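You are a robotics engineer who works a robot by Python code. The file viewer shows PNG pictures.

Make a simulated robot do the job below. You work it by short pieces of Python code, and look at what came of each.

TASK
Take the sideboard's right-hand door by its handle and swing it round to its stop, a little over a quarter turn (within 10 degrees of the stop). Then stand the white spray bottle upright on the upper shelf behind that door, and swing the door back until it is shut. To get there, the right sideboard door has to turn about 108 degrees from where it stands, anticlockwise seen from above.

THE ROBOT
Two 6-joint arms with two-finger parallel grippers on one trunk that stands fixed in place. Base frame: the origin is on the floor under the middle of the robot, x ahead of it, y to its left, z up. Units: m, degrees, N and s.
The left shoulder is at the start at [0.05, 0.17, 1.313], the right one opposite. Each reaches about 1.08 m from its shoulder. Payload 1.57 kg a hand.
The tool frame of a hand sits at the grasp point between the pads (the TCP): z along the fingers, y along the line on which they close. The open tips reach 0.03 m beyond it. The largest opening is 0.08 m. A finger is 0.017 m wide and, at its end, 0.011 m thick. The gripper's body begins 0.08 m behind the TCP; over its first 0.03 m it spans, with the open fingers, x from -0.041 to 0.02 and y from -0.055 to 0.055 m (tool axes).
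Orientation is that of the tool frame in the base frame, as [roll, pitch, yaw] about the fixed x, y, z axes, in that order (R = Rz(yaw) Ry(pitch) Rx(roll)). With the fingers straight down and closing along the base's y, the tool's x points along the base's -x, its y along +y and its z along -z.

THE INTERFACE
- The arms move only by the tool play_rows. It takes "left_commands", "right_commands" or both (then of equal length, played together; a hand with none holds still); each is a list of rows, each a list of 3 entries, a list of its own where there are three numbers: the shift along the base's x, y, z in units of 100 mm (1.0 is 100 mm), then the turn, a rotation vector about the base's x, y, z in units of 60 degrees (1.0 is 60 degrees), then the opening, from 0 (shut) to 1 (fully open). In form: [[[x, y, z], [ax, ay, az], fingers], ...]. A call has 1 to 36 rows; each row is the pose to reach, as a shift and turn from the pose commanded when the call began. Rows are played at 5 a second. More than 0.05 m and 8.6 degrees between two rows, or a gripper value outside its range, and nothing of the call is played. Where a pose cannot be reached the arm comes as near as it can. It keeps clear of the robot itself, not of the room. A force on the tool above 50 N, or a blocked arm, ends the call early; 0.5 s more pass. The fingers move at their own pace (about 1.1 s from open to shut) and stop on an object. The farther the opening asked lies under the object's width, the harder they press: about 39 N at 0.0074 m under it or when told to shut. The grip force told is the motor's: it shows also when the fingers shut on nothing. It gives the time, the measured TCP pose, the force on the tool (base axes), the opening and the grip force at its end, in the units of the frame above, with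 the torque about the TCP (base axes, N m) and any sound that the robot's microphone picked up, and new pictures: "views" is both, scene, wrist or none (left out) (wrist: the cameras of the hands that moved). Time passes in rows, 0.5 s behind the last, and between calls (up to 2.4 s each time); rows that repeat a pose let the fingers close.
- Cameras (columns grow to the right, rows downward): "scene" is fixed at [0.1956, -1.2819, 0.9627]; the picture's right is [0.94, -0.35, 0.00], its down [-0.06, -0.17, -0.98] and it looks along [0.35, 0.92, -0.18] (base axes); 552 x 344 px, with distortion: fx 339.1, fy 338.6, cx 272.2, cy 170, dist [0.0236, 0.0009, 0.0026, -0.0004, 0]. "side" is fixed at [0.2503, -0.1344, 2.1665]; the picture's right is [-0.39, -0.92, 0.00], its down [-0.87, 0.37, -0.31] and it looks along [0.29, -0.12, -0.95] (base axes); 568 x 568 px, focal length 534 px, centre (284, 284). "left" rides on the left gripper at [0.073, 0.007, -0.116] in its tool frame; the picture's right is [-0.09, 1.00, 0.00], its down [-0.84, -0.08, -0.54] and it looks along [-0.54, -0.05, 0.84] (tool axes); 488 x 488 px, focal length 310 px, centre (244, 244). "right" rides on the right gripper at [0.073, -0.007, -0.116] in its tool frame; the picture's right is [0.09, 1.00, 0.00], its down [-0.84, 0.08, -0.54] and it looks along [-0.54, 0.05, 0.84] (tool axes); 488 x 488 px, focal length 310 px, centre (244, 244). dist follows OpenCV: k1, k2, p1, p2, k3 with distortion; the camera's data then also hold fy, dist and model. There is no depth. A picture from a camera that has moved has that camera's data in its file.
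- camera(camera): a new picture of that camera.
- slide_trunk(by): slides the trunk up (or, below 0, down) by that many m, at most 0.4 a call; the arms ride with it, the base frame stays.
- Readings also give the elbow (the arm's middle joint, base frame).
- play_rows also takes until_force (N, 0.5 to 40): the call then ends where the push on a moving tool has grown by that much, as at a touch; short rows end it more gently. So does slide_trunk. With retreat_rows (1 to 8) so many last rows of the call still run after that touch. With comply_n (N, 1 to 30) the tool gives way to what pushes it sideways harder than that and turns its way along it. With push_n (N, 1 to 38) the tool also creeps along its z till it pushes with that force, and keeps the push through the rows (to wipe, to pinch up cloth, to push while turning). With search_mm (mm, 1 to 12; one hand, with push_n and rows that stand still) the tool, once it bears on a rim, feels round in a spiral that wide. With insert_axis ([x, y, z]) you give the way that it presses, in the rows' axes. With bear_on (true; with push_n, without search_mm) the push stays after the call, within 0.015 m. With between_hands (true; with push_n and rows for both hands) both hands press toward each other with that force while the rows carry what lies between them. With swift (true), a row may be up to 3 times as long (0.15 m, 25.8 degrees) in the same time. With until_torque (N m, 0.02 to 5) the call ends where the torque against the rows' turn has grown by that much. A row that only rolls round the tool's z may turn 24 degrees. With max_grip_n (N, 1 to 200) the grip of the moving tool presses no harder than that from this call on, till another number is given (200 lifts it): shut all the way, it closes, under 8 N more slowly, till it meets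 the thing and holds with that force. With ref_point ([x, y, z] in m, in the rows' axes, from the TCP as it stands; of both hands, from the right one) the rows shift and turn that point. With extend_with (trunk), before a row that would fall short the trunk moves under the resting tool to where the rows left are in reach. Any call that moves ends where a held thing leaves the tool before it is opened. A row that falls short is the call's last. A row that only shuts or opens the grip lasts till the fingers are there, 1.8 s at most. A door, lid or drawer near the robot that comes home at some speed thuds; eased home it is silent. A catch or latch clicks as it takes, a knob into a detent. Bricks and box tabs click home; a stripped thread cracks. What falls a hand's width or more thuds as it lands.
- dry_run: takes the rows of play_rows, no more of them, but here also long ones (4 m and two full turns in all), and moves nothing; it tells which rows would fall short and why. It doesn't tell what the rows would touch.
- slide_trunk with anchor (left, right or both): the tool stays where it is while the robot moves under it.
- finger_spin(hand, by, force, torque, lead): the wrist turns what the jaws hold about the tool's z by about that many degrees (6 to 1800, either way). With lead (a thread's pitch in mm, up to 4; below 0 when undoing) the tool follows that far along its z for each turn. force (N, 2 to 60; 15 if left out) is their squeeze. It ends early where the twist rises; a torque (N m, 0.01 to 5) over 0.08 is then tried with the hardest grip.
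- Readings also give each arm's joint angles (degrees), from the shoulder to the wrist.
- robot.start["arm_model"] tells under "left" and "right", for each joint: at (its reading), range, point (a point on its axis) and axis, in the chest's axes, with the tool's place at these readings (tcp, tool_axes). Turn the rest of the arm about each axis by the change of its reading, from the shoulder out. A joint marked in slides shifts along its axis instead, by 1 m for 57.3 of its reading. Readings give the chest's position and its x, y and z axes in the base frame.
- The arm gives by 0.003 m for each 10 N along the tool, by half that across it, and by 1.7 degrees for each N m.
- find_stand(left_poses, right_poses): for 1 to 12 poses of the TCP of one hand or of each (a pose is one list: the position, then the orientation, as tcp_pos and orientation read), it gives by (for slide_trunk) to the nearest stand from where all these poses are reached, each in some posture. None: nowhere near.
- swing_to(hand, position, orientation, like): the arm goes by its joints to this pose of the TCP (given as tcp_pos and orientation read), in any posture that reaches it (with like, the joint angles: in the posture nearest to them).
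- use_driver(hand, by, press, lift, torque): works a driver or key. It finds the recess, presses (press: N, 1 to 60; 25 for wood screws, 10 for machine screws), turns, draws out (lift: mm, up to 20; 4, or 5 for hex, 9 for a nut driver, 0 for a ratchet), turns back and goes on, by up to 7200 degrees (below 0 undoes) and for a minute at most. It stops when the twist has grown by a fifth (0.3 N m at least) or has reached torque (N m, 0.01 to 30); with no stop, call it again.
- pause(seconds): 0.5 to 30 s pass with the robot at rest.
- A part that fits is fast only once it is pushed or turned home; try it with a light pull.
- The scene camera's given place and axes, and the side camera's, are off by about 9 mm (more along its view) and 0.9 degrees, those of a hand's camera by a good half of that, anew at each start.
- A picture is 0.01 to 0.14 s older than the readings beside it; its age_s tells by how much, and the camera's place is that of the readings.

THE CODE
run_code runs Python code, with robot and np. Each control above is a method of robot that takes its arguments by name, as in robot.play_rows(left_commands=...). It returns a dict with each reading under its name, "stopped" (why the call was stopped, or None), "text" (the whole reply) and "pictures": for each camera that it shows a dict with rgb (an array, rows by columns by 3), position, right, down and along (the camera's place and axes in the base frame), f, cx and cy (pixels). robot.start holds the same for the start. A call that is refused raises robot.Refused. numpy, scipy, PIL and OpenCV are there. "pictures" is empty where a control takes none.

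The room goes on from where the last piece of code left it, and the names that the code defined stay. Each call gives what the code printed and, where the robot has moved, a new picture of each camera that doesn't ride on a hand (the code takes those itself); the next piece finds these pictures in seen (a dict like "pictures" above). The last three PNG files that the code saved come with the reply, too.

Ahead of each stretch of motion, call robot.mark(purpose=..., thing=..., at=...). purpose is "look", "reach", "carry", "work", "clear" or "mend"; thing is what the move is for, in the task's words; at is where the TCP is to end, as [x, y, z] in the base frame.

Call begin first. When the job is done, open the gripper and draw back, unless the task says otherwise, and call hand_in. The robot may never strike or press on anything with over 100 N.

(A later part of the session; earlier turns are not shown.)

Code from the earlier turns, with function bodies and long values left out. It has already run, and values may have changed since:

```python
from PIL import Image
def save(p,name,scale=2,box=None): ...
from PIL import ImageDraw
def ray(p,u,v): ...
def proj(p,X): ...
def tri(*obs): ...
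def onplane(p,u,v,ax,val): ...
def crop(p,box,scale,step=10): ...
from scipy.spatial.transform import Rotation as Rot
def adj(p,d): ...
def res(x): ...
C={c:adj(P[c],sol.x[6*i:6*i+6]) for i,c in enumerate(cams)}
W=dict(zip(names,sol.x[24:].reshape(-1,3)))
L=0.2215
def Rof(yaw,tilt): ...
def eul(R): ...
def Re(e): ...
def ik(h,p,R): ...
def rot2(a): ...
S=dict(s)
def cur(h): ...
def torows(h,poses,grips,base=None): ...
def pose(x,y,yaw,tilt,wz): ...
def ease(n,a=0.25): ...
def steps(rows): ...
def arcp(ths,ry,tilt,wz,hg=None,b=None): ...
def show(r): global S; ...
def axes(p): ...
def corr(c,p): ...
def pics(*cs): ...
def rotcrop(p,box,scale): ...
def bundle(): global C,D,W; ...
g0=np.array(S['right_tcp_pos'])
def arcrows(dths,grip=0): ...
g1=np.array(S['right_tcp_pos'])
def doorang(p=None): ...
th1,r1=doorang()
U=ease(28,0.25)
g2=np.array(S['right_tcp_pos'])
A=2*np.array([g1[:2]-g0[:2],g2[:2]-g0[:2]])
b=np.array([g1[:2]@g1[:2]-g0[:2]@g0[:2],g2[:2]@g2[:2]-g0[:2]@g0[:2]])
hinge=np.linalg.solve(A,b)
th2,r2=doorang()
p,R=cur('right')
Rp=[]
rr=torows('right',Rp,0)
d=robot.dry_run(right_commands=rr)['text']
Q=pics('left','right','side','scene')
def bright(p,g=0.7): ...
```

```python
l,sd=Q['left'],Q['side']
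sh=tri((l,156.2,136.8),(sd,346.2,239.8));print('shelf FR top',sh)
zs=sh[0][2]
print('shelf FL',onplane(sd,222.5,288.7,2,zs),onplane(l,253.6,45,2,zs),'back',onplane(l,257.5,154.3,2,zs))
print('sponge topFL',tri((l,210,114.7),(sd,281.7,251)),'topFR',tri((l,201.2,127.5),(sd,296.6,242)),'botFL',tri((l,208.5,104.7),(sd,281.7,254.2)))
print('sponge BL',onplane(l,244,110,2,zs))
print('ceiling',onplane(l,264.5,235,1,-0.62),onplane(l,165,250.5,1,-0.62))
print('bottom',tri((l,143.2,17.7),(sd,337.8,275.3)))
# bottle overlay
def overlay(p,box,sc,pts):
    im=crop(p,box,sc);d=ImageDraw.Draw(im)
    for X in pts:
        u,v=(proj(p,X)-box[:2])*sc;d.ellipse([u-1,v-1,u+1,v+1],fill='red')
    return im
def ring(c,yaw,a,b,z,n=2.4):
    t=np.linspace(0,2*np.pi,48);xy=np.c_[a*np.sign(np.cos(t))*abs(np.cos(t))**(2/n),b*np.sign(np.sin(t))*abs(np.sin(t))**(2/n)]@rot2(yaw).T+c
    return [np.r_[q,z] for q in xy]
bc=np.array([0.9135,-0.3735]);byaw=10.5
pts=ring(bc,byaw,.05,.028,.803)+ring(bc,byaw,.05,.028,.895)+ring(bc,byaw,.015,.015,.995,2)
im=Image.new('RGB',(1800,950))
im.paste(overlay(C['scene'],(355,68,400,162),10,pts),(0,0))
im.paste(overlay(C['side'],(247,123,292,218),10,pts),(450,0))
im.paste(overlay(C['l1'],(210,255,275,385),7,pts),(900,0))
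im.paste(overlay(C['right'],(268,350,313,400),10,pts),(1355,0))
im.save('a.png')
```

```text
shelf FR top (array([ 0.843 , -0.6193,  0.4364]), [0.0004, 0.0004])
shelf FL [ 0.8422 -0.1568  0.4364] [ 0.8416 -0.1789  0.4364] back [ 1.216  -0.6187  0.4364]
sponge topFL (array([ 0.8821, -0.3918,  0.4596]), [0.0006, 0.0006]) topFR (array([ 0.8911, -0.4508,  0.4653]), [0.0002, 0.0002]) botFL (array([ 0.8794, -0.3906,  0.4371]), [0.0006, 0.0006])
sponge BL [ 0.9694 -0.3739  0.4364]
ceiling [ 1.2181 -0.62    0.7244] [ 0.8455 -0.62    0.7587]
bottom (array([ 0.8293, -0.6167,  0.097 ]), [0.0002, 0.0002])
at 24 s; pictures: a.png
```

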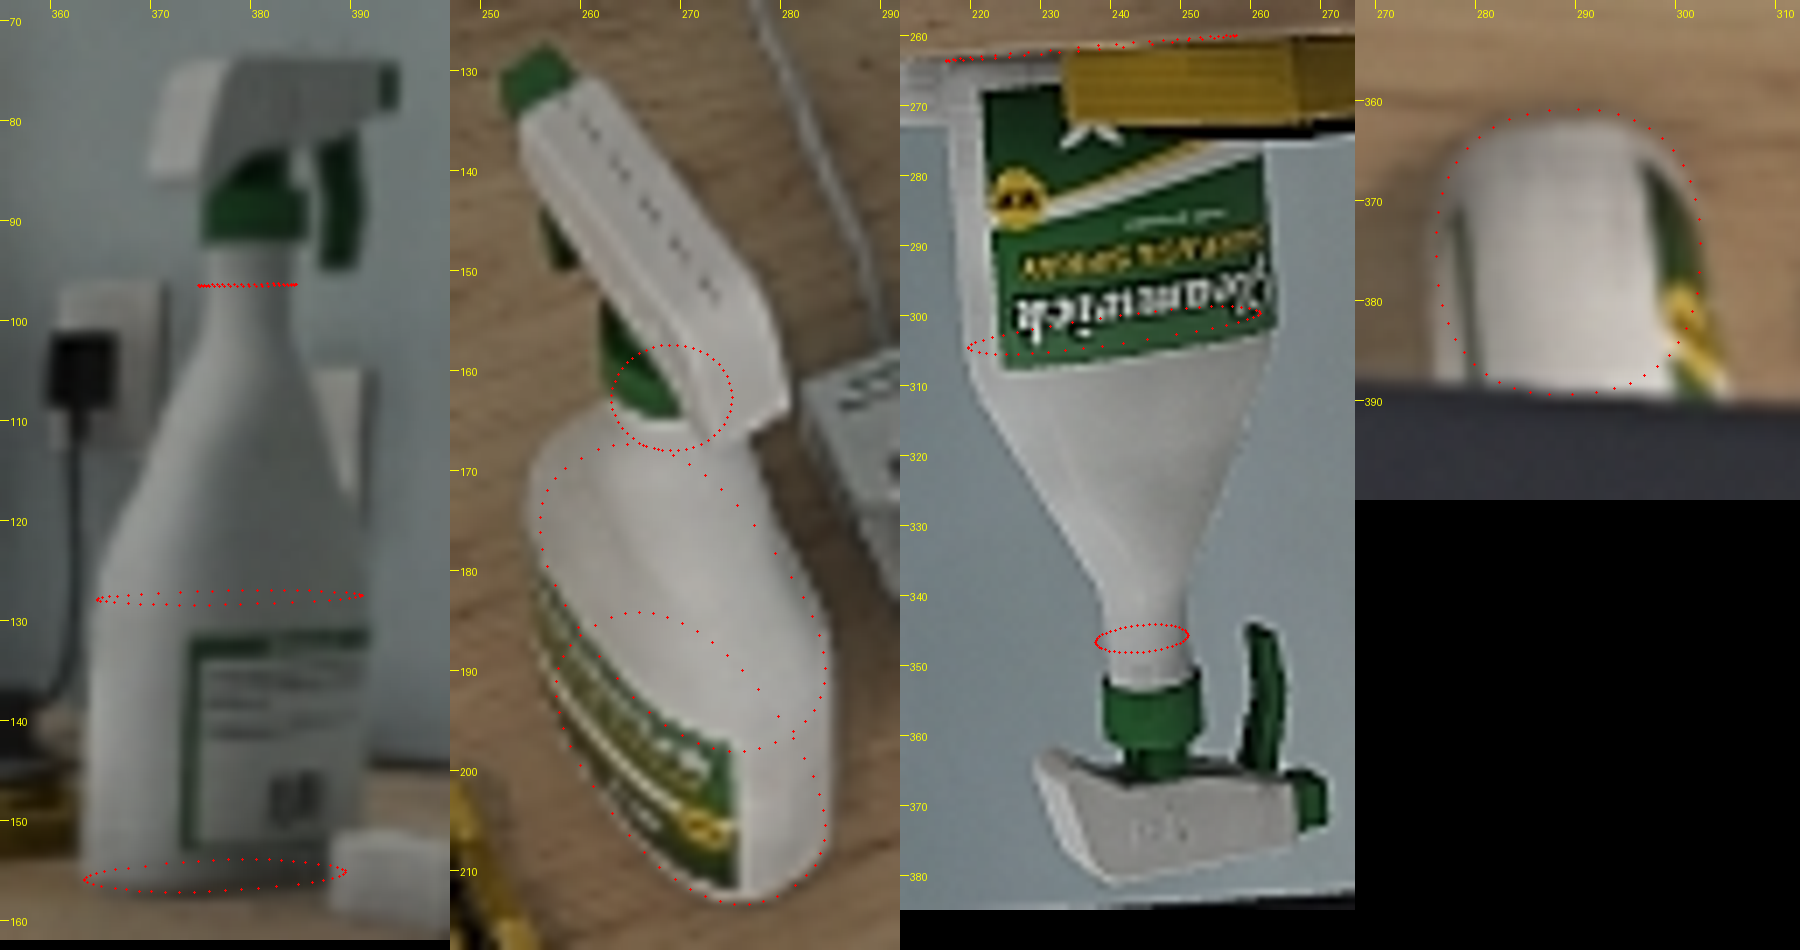

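```python
print('rail',onplane(l,264.5,235,0,0.829),onplane(l,165,250.5,0,0.829))
robot.mark(purpose='clear',thing="handle of the sideboard's right-hand door",at=[0.398,-0.814,0.835])
show(robot.play_rows(right_commands=[[[0,0,0],[0,0,0],0.45]]))
assert S['right_gripper_width']>0.03
show(robot.slide_trunk(by=0.125))
assert S['stopped'] is None
wz=1.038
def wpose(wx,wy,yaw,tilt,wz):
    R=Rof(yaw,tilt);return np.array([wx,wy,wz])+L*R[:,2],R
def wstate(h='right'):
    p,R=cur(h);w=p-L*R[:,2]
    return np.array([w[0],w[1],np.degrees(np.arctan2(-R[0,1],R[1,1])),np.degrees(np.arccos(-R[2,2]))]),w[2]
a,wz=wstate();print(a,wz)
b=np.array([0.48,-0.47,20,44]);U=ease(18);Rp=[]
for u in U:
    v=a+(b-a)*u;v[3]=a[3]+(b[3]-a[3])*u**2;Rp.append(wpose(*v,wz))
rr=torows('right',Rp,0.45+0.55*U);print(steps(rr),min(ik('right',*q)[3] for q in Rp))
d=robot.dry_run(right_commands=rr)['text'];print(d);assert 'fall short' not in d
robot.mark(purpose='reach',thing='white spray bottle',at=[0.914,-0.373,0.88])
show(robot.play_rows(right_commands=rr))
assert S['stopped'] is None
show(robot.slide_trunk(by=-0.082))
Q=pics('left','right','side','scene')
save(np.hstack([Q['left']['rgb'],bright(Q['right'])]),'wr.png',1.8)
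```

```text
rail [ 0.829  -0.1776  0.7601] [ 0.829  -0.5814  0.7602]
stopped: None
time_s: 25.8
left_tcp_pos: [0.5788, 0.0888, 0.7865]
left_orientation: [179.9, 55.1, 129.9]
left_ft_force: [-0.1, -0.2, -0.7]
left_mean force: [0.02, 0.11, 0.15]
left_moment: [-0.01, -0.01, -0.01]
left_gripper_width: 0.0799
left_gripper_force: 0.0
left_joint angles: [8.0, 0.0, 0.1, 0.8, 50.6, -64.3, -70.4]
left_elbow: [0.3623, 0.2133, 0.9156]
right_tcp_pos: [0.3989, -0.8121, 0.7094]
right_orientation: [180.0, 23.1, -82.7]
right_ft_force: [-0.4, 0.0, 0.2]
right_mean force: [0.19, -0.05, 2.17]
right_moment: [0.01, -0.02, 0.02]
right_gripper_width: 0.0359
right_gripper_force: 0.1
right_joint angles: [63.7, 0.0, 11.8, 11.8, 7.9, -111.7, -159.5]
right_elbow: [0.3655, -0.8058, 0.9144]
right joints allow a turn about the tool's z of: [330.0, -10.0]
trunk travel left (down, up): [-0.418, 0.552]
chest position: [0.001, -0.001, 0.9133]
chest axes: [[1.0, 0.0, -0.0001], [0.0, 1.0, 0.0009], [0.0001, -0.0009, 1.0]]
stopped: None
time_s: 27.8
left_tcp_pos: [0.5777, 0.09, 0.9107]
left_orientation: [179.9, 55.1, 129.9]
left_ft_force: [0.2, 1.4, -0.4]
left_moment: [0.01, 0.01, -0.04]
left_gripper_width: 0.0799
left_gripper_force: 0.2
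left_joint angles: [8.0, 0.0, 0.2, 0.8, 50.6, -64.3, -70.4]
left_elbow: [0.3628, 0.2139, 1.0377]
right_tcp_pos: [0.3984, -0.8142, 0.8342]
right_orientation: [179.7, 23.1, -82.8]
right_ft_force: [0.2, 0.0, 0.4]
right_moment: [-0.01, 0.01, 0.0]
right_gripper_width: 0.0359
right_gripper_force: 0.1
right_joint angles: [63.7, 0.0, 11.8, 11.8, 7.6, -111.8, -159.5]
right_elbow: [0.3647, -0.8094, 1.0362]
trunk travel left (down, up): [-0.543, 0.427]
chest position: [-0.0006, -0.0018, 1.0376]
chest axes: [[1.0, 0.0, -0.0001], [0.0, 1.0, 0.001], [0.0001, -0.001, 1.0]]
[ 0.4104 -0.9003 97.3177 23.1018] 1.0379376688329274
(np.float64(0.03280885184064514), np.float64(5.709948747793647)) -111.636
every row is in reach
stopped: None
time_s: 31.8
left_tcp_pos: [0.5787, 0.0898, 0.912]
left_orientation: [-180.0, 55.1, 129.9]
left_ft_force: [-0.7, -0.3, 0.5]
left_moment: [0.01, 0.0, -0.02]
left_gripper_width: 0.0799
left_gripper_force: 0.1
left_joint angles: [8.1, 0.0, 0.2, 0.8, 50.6, -64.3, -70.4]
left_elbow: [0.3628, 0.2139, 1.0377]
right_tcp_pos: [0.6262, -0.4157, 0.8793]
right_orientation: [179.9, 44.1, -159.8]
right_ft_force: [0.0, 0.1, 0.1]
right_moment: [0.0, -0.01, 0.0]
right_gripper_width: 0.0796
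right_gripper_force: 0.1
right_joint angles: [34.7, 0.0, 3.6, 3.6, 38.4, -66.3, -63.2]
right_elbow: [0.4009, -0.4136, 1.0377]
right joints allow a turn about the tool's z of: [230.0, -100.0]
trunk travel left (down, up): [-0.543, 0.427]
chest position: [-0.0004, -0.001, 1.0369]
chest axes: [[1.0, 0.0, -0.0001], [0.0, 1.0, 0.0004], [0.0001, -0.0004, 1.0]]
stopped: None
time_s: 33.0
left_tcp_pos: [0.5776, 0.0888, 0.8286]
left_orientation: [180.0, 55.2, 129.9]
left_ft_force: [-0.9, 0.5, -0.6]
left_moment: [-0.05, 0.0, 0.01]
left_gripper_width: 0.0799
left_gripper_force: 0.1
left_joint angles: [8.0, 0.0, 0.2, 0.8, 50.6, -64.2, -70.4]
left_elbow: [0.3629, 0.2153, 0.9557]
right_tcp_pos: [0.6266, -0.4158, 0.7961]
right_orientation: [179.9, 44.1, -159.7]
right_ft_force: [0.3, 0.1, -0.1]
right_moment: [0.01, -0.05, 0.01]
right_gripper_width: 0.0796
right_gripper_force: 0.1
right_joint angles: [34.7, 0.0, 3.6, 3.6, 38.5, -66.3, -63.2]
right_elbow: [0.3999, -0.4133, 0.9554]
trunk travel left (down, up): [-0.461, 0.509]
chest position: [0.0005, -0.0007, 0.9551]
chest axes: [[1.0, 0.0, -0.0003], [0.0, 1.0, 0.0005], [0.0003, -0.0005, 1.0]]
at 33 s; pictures: scene, side, wr.png
```

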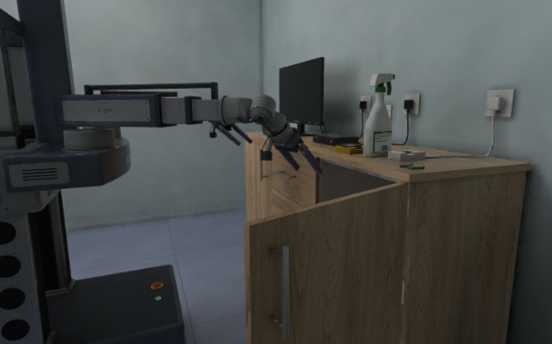

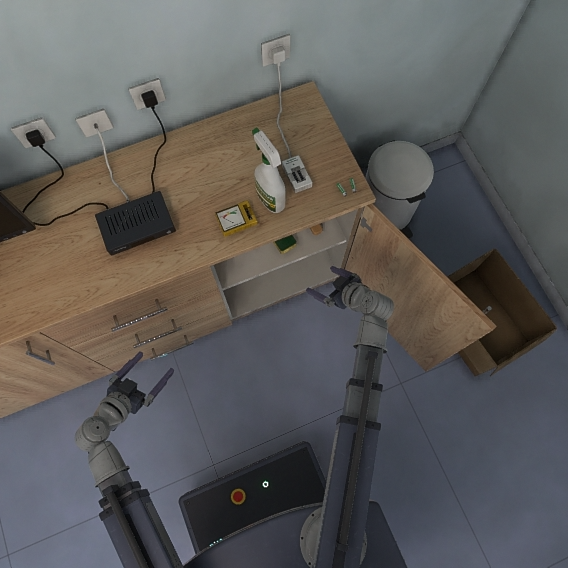

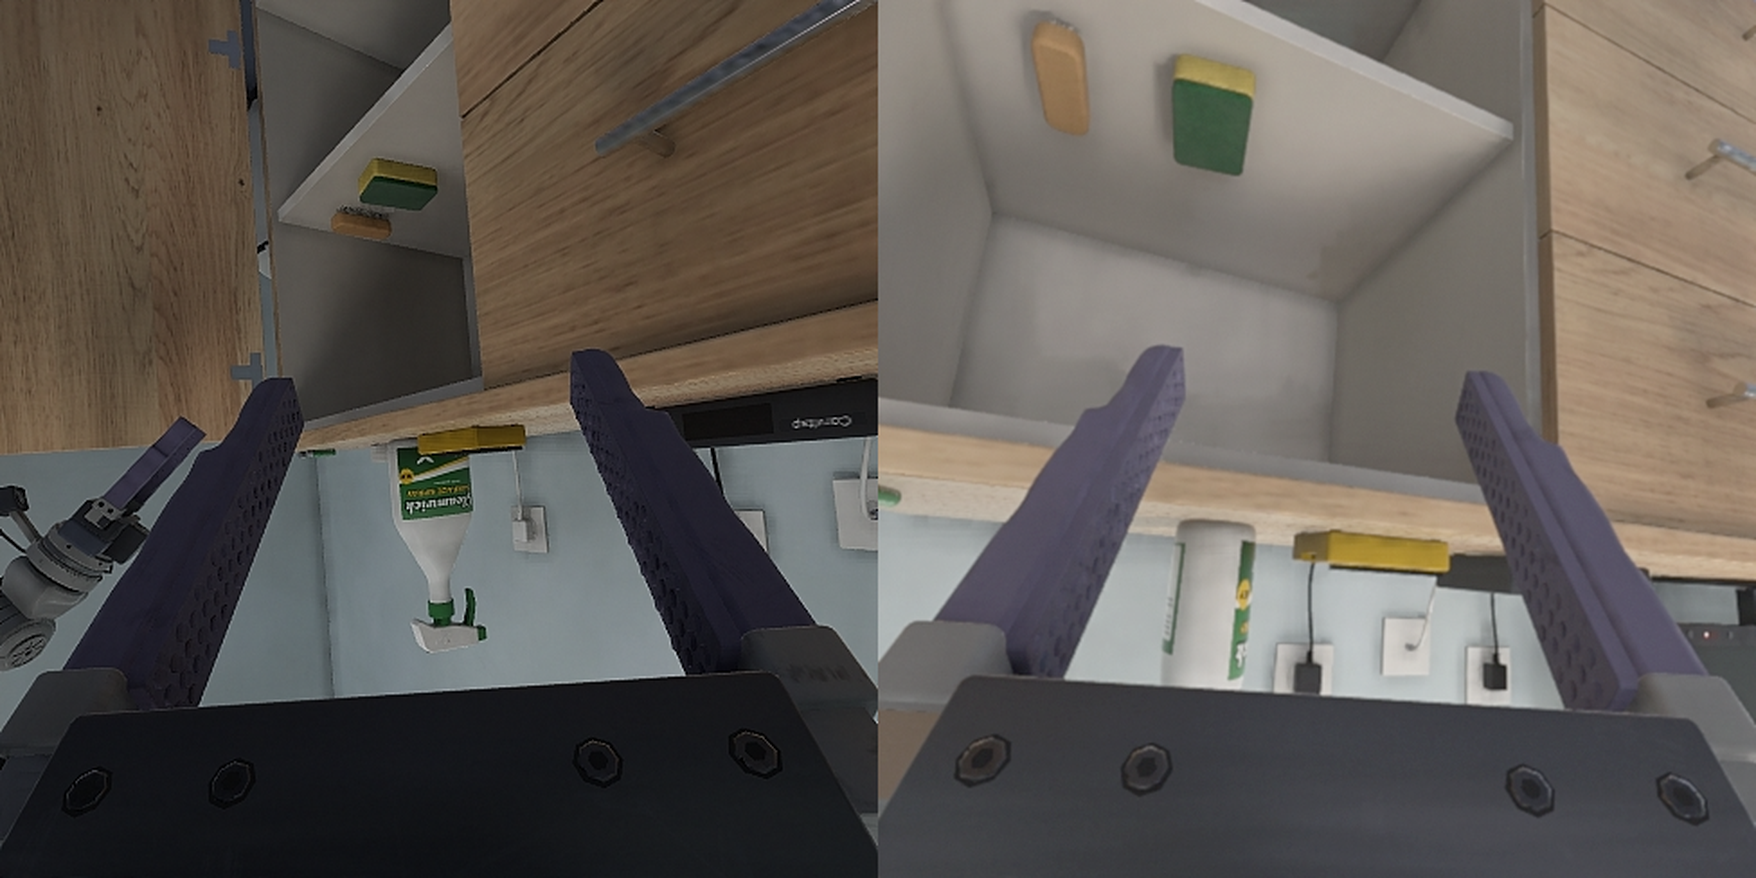

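```python
Q4=Q
bc=np.array([0.9145,-0.373]);byaw=11
pts=ring(bc,byaw,.0515,.028,.803)+ring(bc,byaw,.0515,.028,.88)
overlay(Q['right'],(140,275,230,390),9,pts).save('a.png')
r=Q['right']
print(onplane(r,(1512-878.4)/1.8,139/1.8,2,zs),onplane(r,(1338-878.4)/1.8,300/1.8,2,zs),onplane(r,(1244-878.4)/1.8,175/1.8,2,zs+.028))
print(tri((r,(1512-878.4)/1.8,139/1.8),(sd,222.5,288.7)))
print(np.degrees(np.arctan2(*(bc-r['position'][:2])[::-1])))
```

```text
[ 0.8417 -0.1579  0.4364] [ 1.2055 -0.1608  0.4364] [ 0.9691 -0.3707  0.4644]
(array([ 0.8427, -0.1568,  0.4351]), [0.0001, 0.0001])
12.944947638178522
at 33 s; pictures: a.png
```

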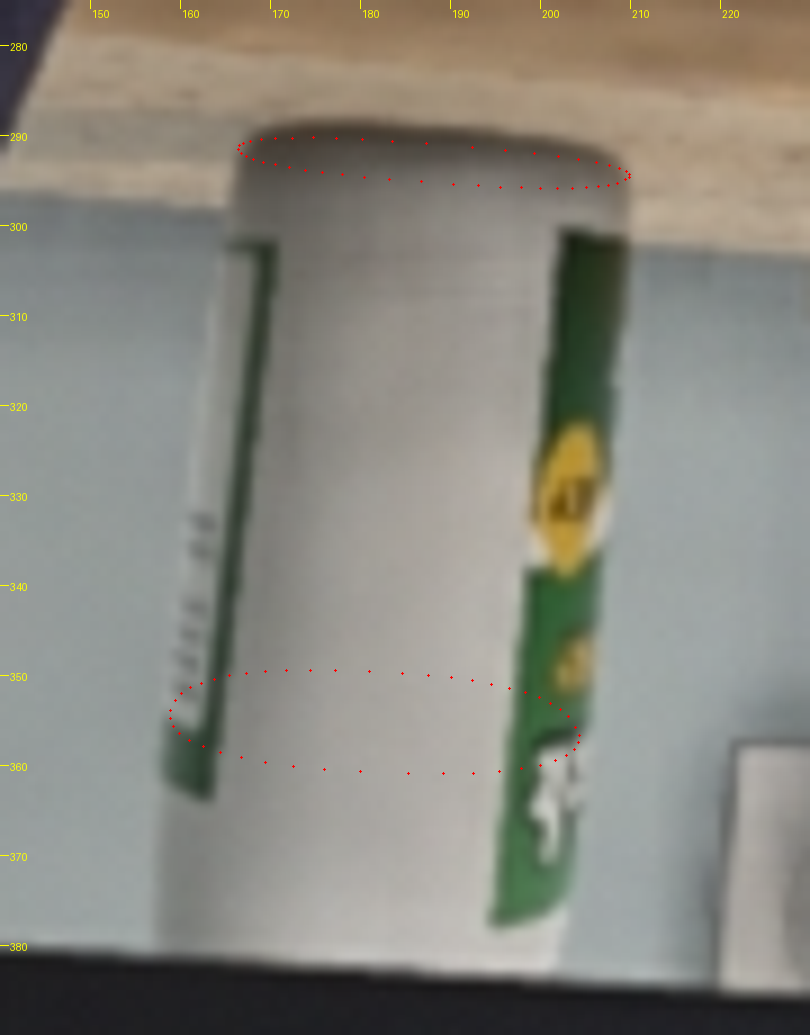

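```python
a,wz=wstate();print(a,wz)
ax=np.array([np.cos(np.radians(byaw)),np.sin(np.radians(byaw))]);ay=np.array([-ax[1],ax[0]])
wend=bc-L*np.sin(np.radians(70))*ax
d0=a[:2]-wend;sm=lambda u:(lambda k:k*k*(3-2*k))(np.clip(u,0,1))
N=20;U=ease(N,0.35);Rp=[]
for i,u in enumerate(U):
    k=sm((i+1)/9)
    w=wend+ax*(d0@ax)*(1-u)+ay*(d0@ay)*(1-k)
    Rp.append(wpose(*w,a[2]+(byaw-a[2])*k,a[3]+(70-a[3])*k,wz))
for p,R in Rp[4:12]: print(p+0.03*R[:,2],p+R@[.073,0,-.116])
rr=torows('right',Rp,1);print(steps(rr),Rp[-1][0])
d=robot.dry_run(right_commands=rr)['text'];print(d);assert 'fall short' not in d
robot.mark(purpose='reach',thing='white spray bottle',at=list(map(float,Rp[-1][0])))
show(robot.play_rows(right_commands=rr+[rr[-1][:2]+[0]]))
Q=pics('left','right','side','scene')
save(np.hstack([Q['left']['rgb'],Q['right']['rgb']]),'wr.png',1.6)
im=Image.new('RGB',(1700,900))
im.paste(crop(Q['scene'],(305,65,415,175),8),(0,0));im.paste(crop(Q['side'],(230,120,330,260),6),(900,0));im.save('a.png')
```

```text
[ 0.4822 -0.4696 20.3696 44.1001] 0.9551647326847966
[ 0.7285 -0.3994  0.8264] [ 0.5712 -0.4413  0.8384]
[ 0.7525 -0.3981  0.8421] [ 0.5937 -0.436   0.8425]
[ 0.7748 -0.3969  0.8558] [ 0.6155 -0.4313  0.8464]
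[ 0.7946 -0.3954  0.8655] [ 0.6353 -0.4273  0.8493]
[ 0.8115 -0.393   0.8691] [ 0.6524 -0.424   0.8505]
[ 0.827  -0.39    0.8691] [ 0.6678 -0.421   0.8505]
[ 0.8424 -0.387   0.8691] [ 0.6832 -0.418   0.8505]
[ 0.8579 -0.384   0.8691] [ 0.6987 -0.4149  0.8505]
(np.float64(0.026746495321692577), np.float64(4.571417835399889)) [ 0.9145 -0.373   0.8794]
every row is in reach
stopped: None
time_s: 38.6
left_tcp_pos: [0.5777, 0.0893, 0.8301]
left_orientation: [179.9, 55.0, 129.9]
left_ft_force: [-0.4, 0.5, 0.2]
left_moment: [0.01, 0.03, 0.02]
left_gripper_width: 0.0799
left_gripper_force: 0.2
left_joint angles: [8.0, 0.0, 0.2, 0.8, 50.5, -64.3, -70.3]
left_elbow: [0.3628, 0.2144, 0.958]
right_tcp_pos: [0.9133, -0.3731, 0.88]
right_orientation: [-179.7, 69.8, -168.8]
right_ft_force: [-1.7, -1.6, -0.4]
right_moment: [0.01, 0.01, -0.02]
right_gripper_width: 0.056
right_gripper_force: 38.7
right_joint angles: [20.1, 0.0, 8.7, 8.7, 54.3, -36.4, -60.2]
right_elbow: [0.6195, -0.3757, 0.96]
right joints allow a turn about the tool's z of: [230.0, -110.0]
trunk travel left (down, up): [-0.461, 0.509]
chest position: [-0.0008, -0.0004, 0.9559]
chest axes: [[1.0, -0.0001, -0.0003], [0.0001, 1.0, 0.0004], [0.0003, -0.0004, 1.0]]
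at 39 s; pictures: scene, side, wr.png, a.png
```

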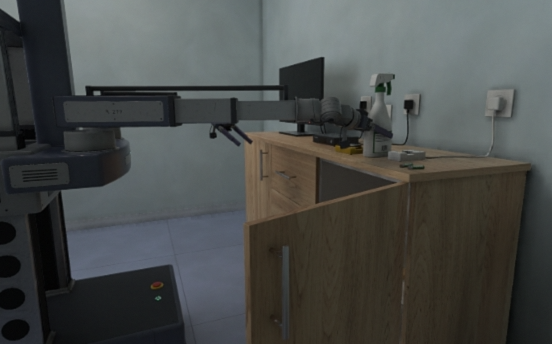

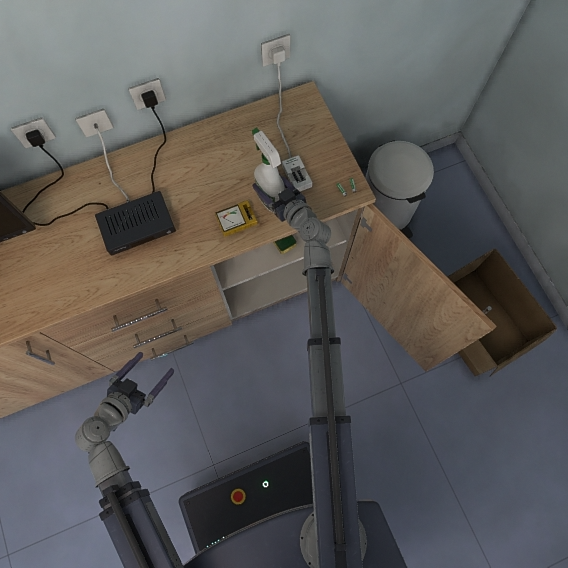

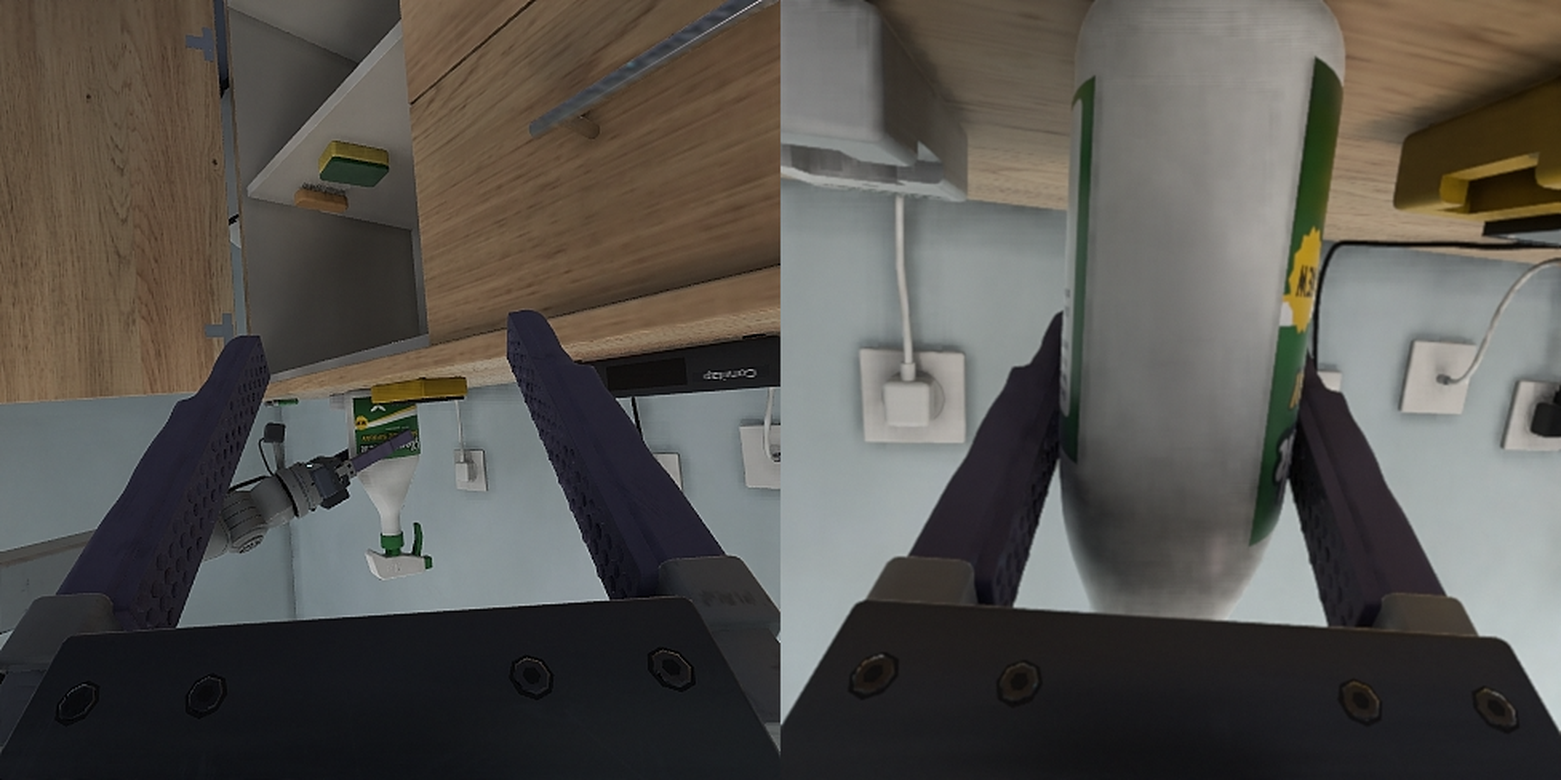

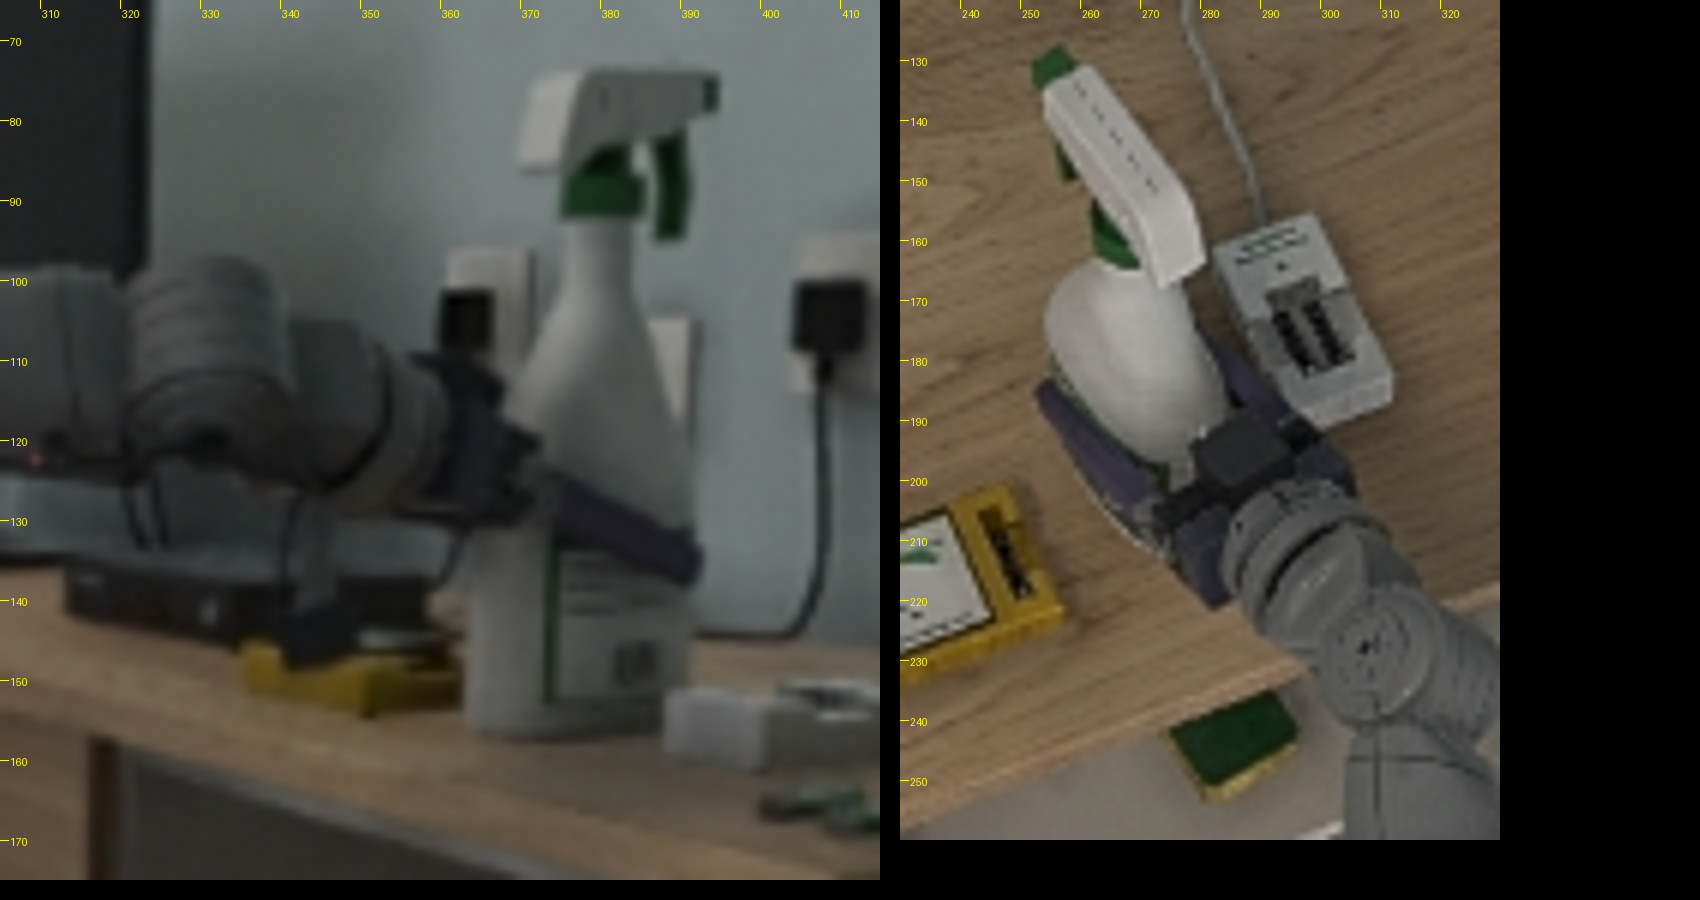

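```python
Q5=Q;gb=cur('right')
robot.mark(purpose='carry',thing='white spray bottle',at=[0.955,-0.275,0.516])
show(robot.slide_trunk(by=0.04))
assert S['stopped'] is None and S['right_gripper_width']>0.05
p,R=cur('right');a,wz=wstate();print(a,wz)
def bez(P0,P1,P2,u): return (1-u)**2*P0+2*u*(1-u)*P1+u*u*P2
U=ease(14,0.4);e=np.array([0.695,-0.285])
Rp=[(np.r_[bez(p[:2],p[:2]-0.15*ax,e,u),p[2]],Rot.from_euler('z',-8*sm(u),degrees=True).as_matrix()@R) for u in U]
rr=torows('right',Rp,0);print(steps(rr),ik('right',*Rp[-1]))
d=robot.dry_run(right_commands=rr)['text'];print(d);assert 'fall short' not in d
show(robot.play_rows(right_commands=rr))
Q=pics('left','right','side','scene')
save(np.hstack([Q['left']['rgb'],Q['right']['rgb']]),'wr.png',1.6)
```

```text
stopped: None
time_s: 39.7
left_tcp_pos: [0.5791, 0.0897, 0.8709]
left_orientation: [-180.0, 55.0, 129.9]
left_ft_force: [0.8, 0.5, -0.2]
left_moment: [0.01, 0.04, -0.01]
left_gripper_width: 0.0799
left_gripper_force: 0.0
left_joint angles: [8.0, 0.0, 0.2, 0.8, 50.5, -64.2, -70.3]
left_elbow: [0.3619, 0.2124, 0.9981]
right_tcp_pos: [0.9146, -0.3737, 0.9189]
right_orientation: [179.9, 70.1, -169.1]
right_ft_force: [0.1, 0.6, -7.7]
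right_moment: [-0.03, -0.03, -0.01]
right_gripper_width: 0.056
right_gripper_force: 39.1
right_joint angles: [20.1, 0.0, 8.7, 8.7, 54.8, -36.3, -60.5]
right_elbow: [0.6192, -0.3759, 0.9959]
trunk travel left (down, up): [-0.501, 0.469]
chest position: [0.0007, -0.0018, 0.9961]
chest axes: [[1.0, 0.0, -0.0013], [0.0, 1.0, 0.0006], [0.0013, -0.0006, 1.0]]
[ 0.7102 -0.4135 10.994  70.1   ] 0.9942939555404839
(np.float64(0.024730794092456616), np.float64(1.1920885662362408)) [-16.073   0.454  42.081 -27.298 -45.422   0.994]
every row is in reach
stopped: None
time_s: 42.8
left_tcp_pos: [0.5787, 0.09, 0.8713]
left_orientation: [-180.0, 55.1, 130.0]
left_ft_force: [-0.6, -0.4, -0.3]
left_moment: [-0.02, 0.0, -0.01]
left_gripper_width: 0.0799
left_gripper_force: 0.2
left_joint angles: [8.0, 0.0, 0.2, 0.8, 50.6, -64.2, -70.3]
left_elbow: [0.3619, 0.2124, 0.9981]
right_tcp_pos: [0.6946, -0.2861, 0.9213]
right_orientation: [179.5, 70.1, -177.7]
right_ft_force: [1.1, 0.2, -8.3]
right_moment: [0.0, -0.01, -0.04]
right_gripper_width: 0.056
right_gripper_force: 38.5
right_joint angles: [16.1, 0.0, 1.6, 1.6, 42.1, -27.2, -45.3]
right_elbow: [0.3915, -0.267, 0.9959]
right joints allow a turn about the tool's z of: [210.0, -120.0]
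trunk travel left (down, up): [-0.501, 0.469]
chest position: [0.0009, -0.0002, 0.9968]
chest axes: [[1.0, 0.0, -0.0007], [0.0, 1.0, 0.0003], [0.0007, -0.0003, 1.0]]
at 43 s; pictures: scene, side, wr.png
```

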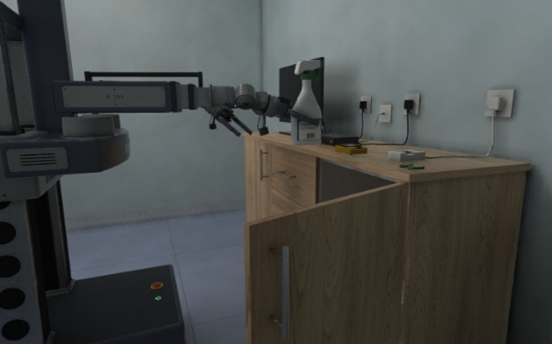

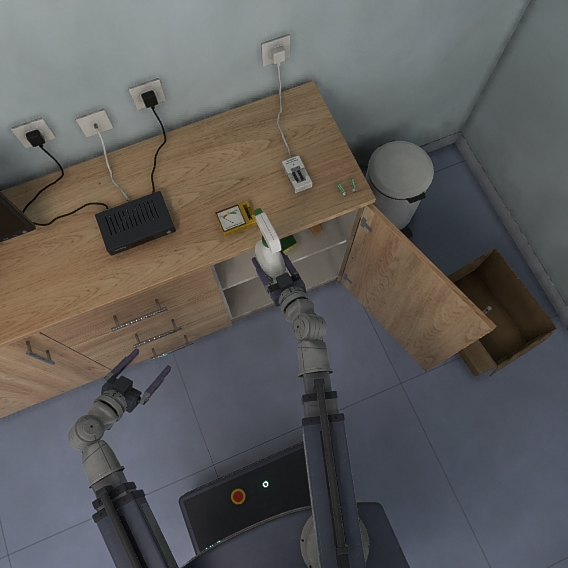

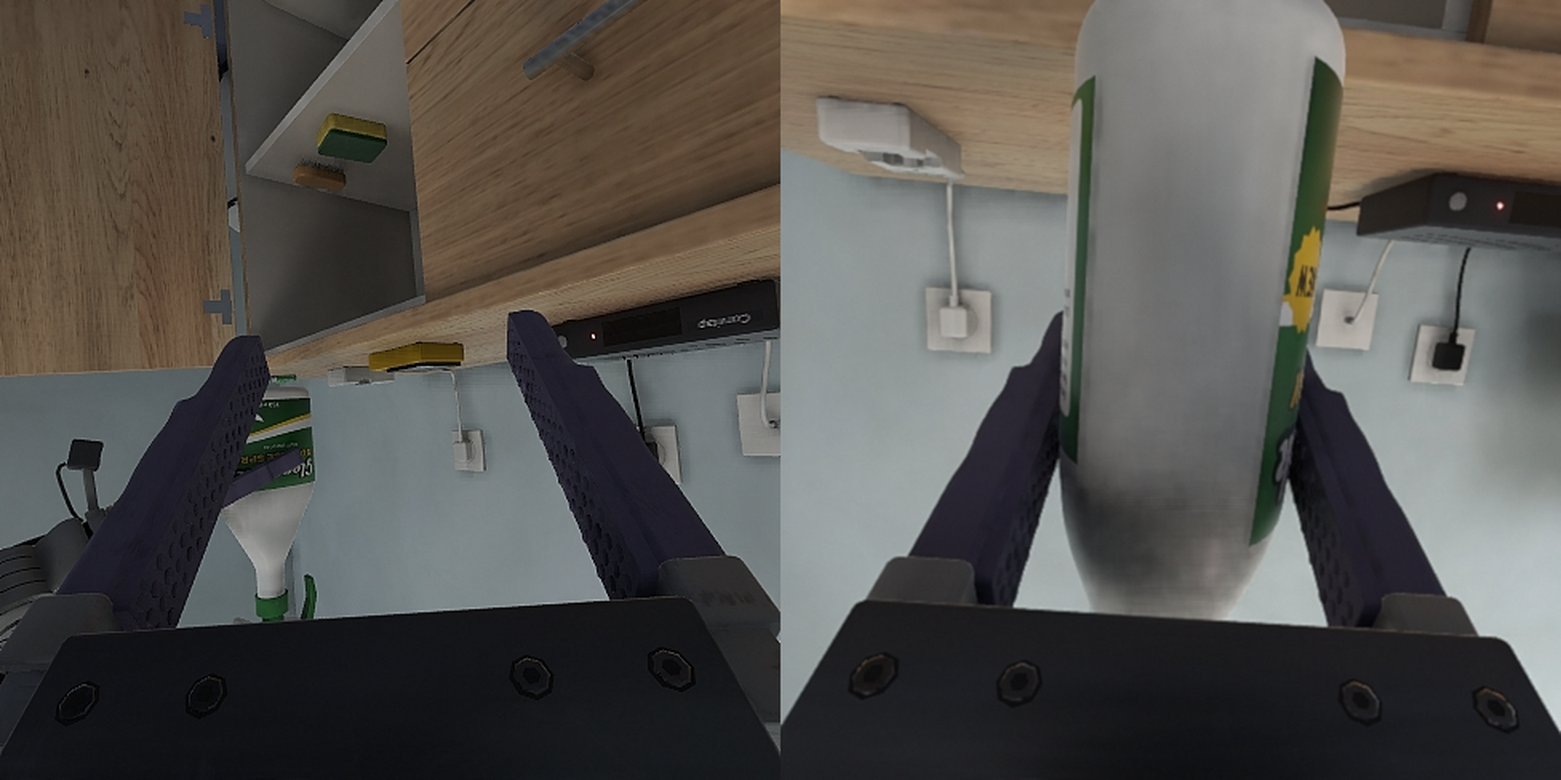

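```python
show(robot.slide_trunk(by=-0.377))
Q=pics('left','right','side','scene')
save(np.hstack([bright(Q['left']),bright(Q['right'])]),'wr.png',1.8)
p,R=cur('right');T=R@gb[1].T
for n,X in (('nozzle',W['nozzle']),('base',np.r_[bc,0.7995]),('top',np.r_[bc,1.067])):
    Y=p+T@(X-gb[0]);print(n,Y,proj(Q['left'],Y)*1.8)
print(proj(Q['left'],[0.843,-0.619,0.436])*1.8,proj(Q['left'],[0.843,-0.2,0.436])*1.8)
```

```text
stopped: None
time_s: 47.7
left_tcp_pos: [0.5799, 0.0901, 0.493]
left_orientation: [-180.0, 55.1, 130.0]
left_ft_force: [-0.6, -0.1, 0.0]
left_moment: [0.01, -0.02, -0.02]
left_gripper_width: 0.0799
left_gripper_force: 0.1
left_joint angles: [8.0, 0.0, 0.2, 0.8, 50.6, -64.3, -70.4]
left_elbow: [0.3634, 0.2123, 0.6196]
right_tcp_pos: [0.6953, -0.284, 0.5432]
right_orientation: [179.5, 70.1, -177.7]
right_ft_force: [-0.2, -0.3, -7.1]
right_moment: [0.04, -0.02, 0.04]
right_gripper_width: 0.056
right_gripper_force: 39.0
right_joint angles: [16.0, 0.0, 1.6, 1.6, 42.0, -27.2, -45.2]
right_elbow: [0.3918, -0.2683, 0.6205]
trunk travel left (down, up): [-0.124, 0.846]
chest position: [0.0007, -0.0002, 0.6179]
chest axes: [[1.0, 0.0, -0.0007], [0.0, 1.0, 0.0004], [0.0007, -0.0004, 1.0]]
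nozzle [ 0.7519 -0.2835  0.7229] [364.8451 704.9967]
base [ 0.6969 -0.2837  0.4627] [290.6448 435.2504]
top [ 0.6956 -0.285   0.7302] [309.5166 733.4911]
[294.5934 434.0881] [469.0661 394.4133]
at 48 s; pictures: scene, side, wr.png
```

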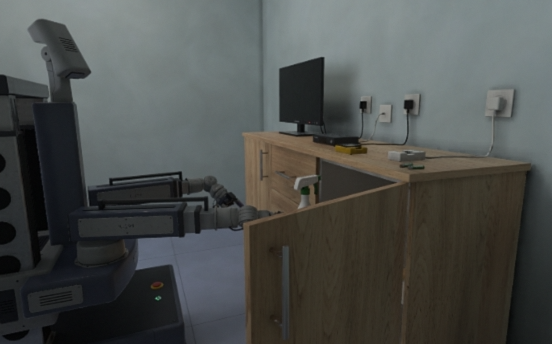

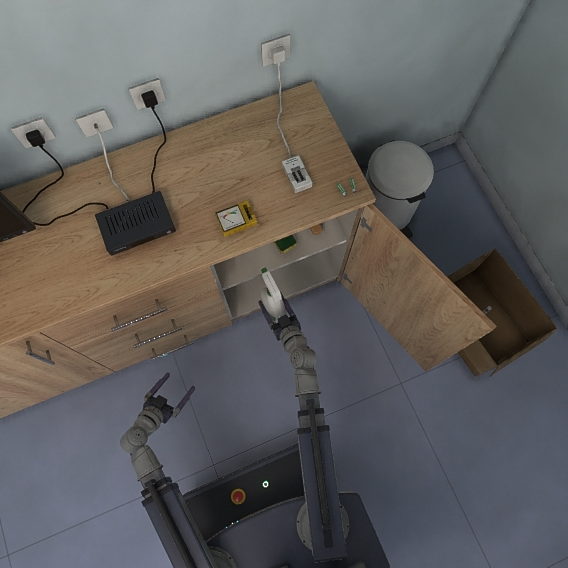

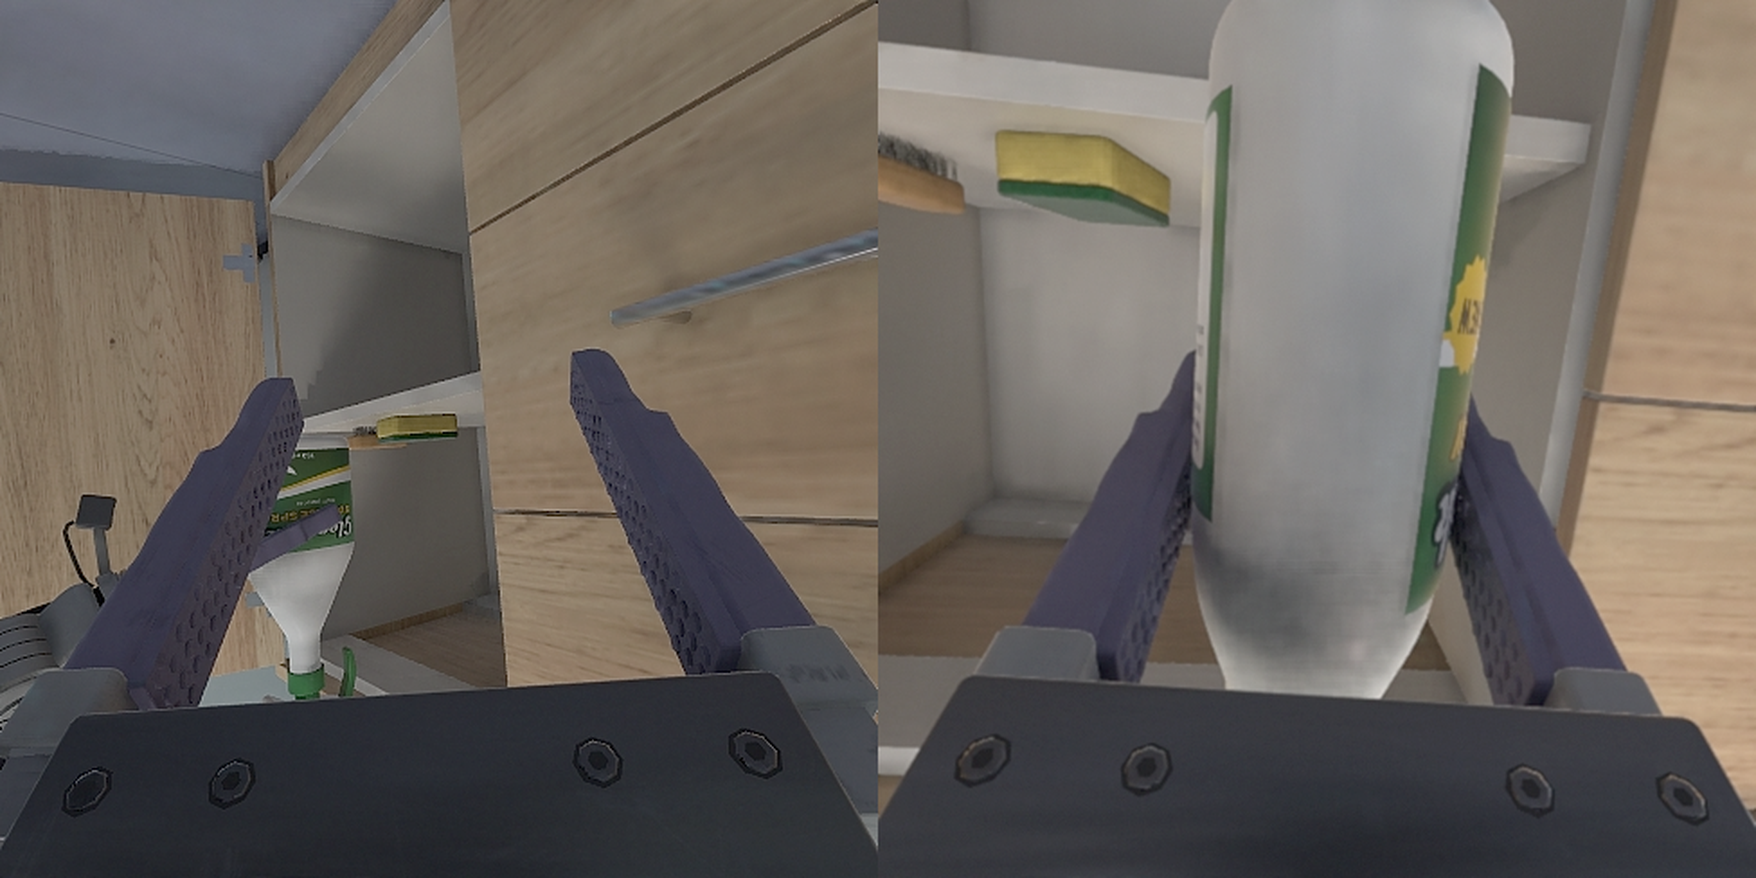

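```python
p,R=cur('right');U=ease(15,0.4);e=np.array([0.96,-0.273,p[2]])
Rt=Rof(2.5,70);dv=Rot.from_matrix(Rt@R.T).as_rotvec()*0.6
Rp=[(p+(e-p)*u,Rot.from_rotvec(dv*u).as_matrix()@R) for u in U]
rr=torows('right',Rp,0);print(steps(rr),ik('right',*Rp[-1]))
d=robot.dry_run(right_commands=rr)['text'];print(d);assert 'fall short' not in d
robot.mark(purpose='carry',thing='white spray bottle',at=[0.96,-0.273,0.516])
show(robot.play_rows(right_commands=rr))
assert S['stopped'] is None and abs(S['right_ft_force'][0])<4
show(robot.slide_trunk(by=-0.034,until_force=5))
Q=pics('left','right','side','scene')
save(np.hstack([bright(Q['left']),bright(Q['right'])]),'wr.png',1.8)
```

```text
(np.float64(0.024900321285334603), np.float64(0.018872956621423295)) [ -9.098   0.71   29.241 -23.03  -31.24    0.619]
every row is in reach
stopped: None
time_s: 51.8
left_tcp_pos: [0.5797, 0.0902, 0.4927]
left_orientation: [-179.9, 55.1, 130.0]
left_ft_force: [0.3, 0.3, 0.6]
left_moment: [0.03, -0.02, 0.01]
left_gripper_width: 0.0799
left_gripper_force: 0.0
left_joint angles: [8.0, 0.0, 0.2, 0.8, 50.6, -64.3, -70.4]
left_elbow: [0.3622, 0.2135, 0.6211]
right_tcp_pos: [0.9575, -0.2749, 0.5424]
right_orientation: [179.5, 69.9, -177.7]
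right_ft_force: [0.0, 0.5, -7.6]
right_moment: [0.04, 0.01, 0.0]
right_gripper_width: 0.056
right_gripper_force: 39.2
right_joint angles: [9.4, 0.0, 8.9, 8.9, 30.4, -23.4, -32.4]
right_elbow: [0.6501, -0.2694, 0.6219]
right joints allow a turn about the tool's z of: [200.0, -140.0]
trunk travel left (down, up): [-0.124, 0.846]
chest position: [0.001, -0.0002, 0.6178]
chest axes: [[1.0, 0.0, -0.0012], [0.0, 1.0, 0.0003], [0.0012, -0.0003, 1.0]]
stopped: the force on the tool changed by as much as was asked; the commanded pose is now the measured one
time_s: 54.4
left_tcp_pos: [0.5783, 0.0903, 0.4626]
left_orientation: [-179.9, 55.1, 130.0]
left_ft_force: [0.5, 0.3, -0.1]
left_moment: [0.02, -0.01, 0.01]
left_gripper_width: 0.0799
left_gripper_force: 0.0
left_joint angles: [8.1, 0.0, 0.2, 0.8, 50.6, -64.3, -70.4]
left_elbow: [0.3631, 0.2164, 0.5877]
right_tcp_pos: [0.9591, -0.2753, 0.5138]
right_orientation: [179.4, 70.1, -177.6]
right_ft_force: [-0.7, -0.6, -8.2]
right_moment: [0.01, 0.03, 0.01]
right_gripper_width: 0.056
right_gripper_force: 38.8
right_joint angles: [9.4, 0.0, 8.9, 8.9, 30.7, -23.2, -32.7]
right_elbow: [0.6526, -0.2672, 0.5896]
trunk travel left (down, up): [-0.095, 0.875]
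chest position: [0.0, 0.0, 0.5898]
chest axes: [[1.0, -0.0001, -0.0013], [0.0001, 1.0, 0.0003], [0.0013, -0.0003, 1.0]]
stopped: the force on the tool changed by as much as was asked; the commanded pose is now the measured one
at 54 s; pictures: scene, side, wr.png
```

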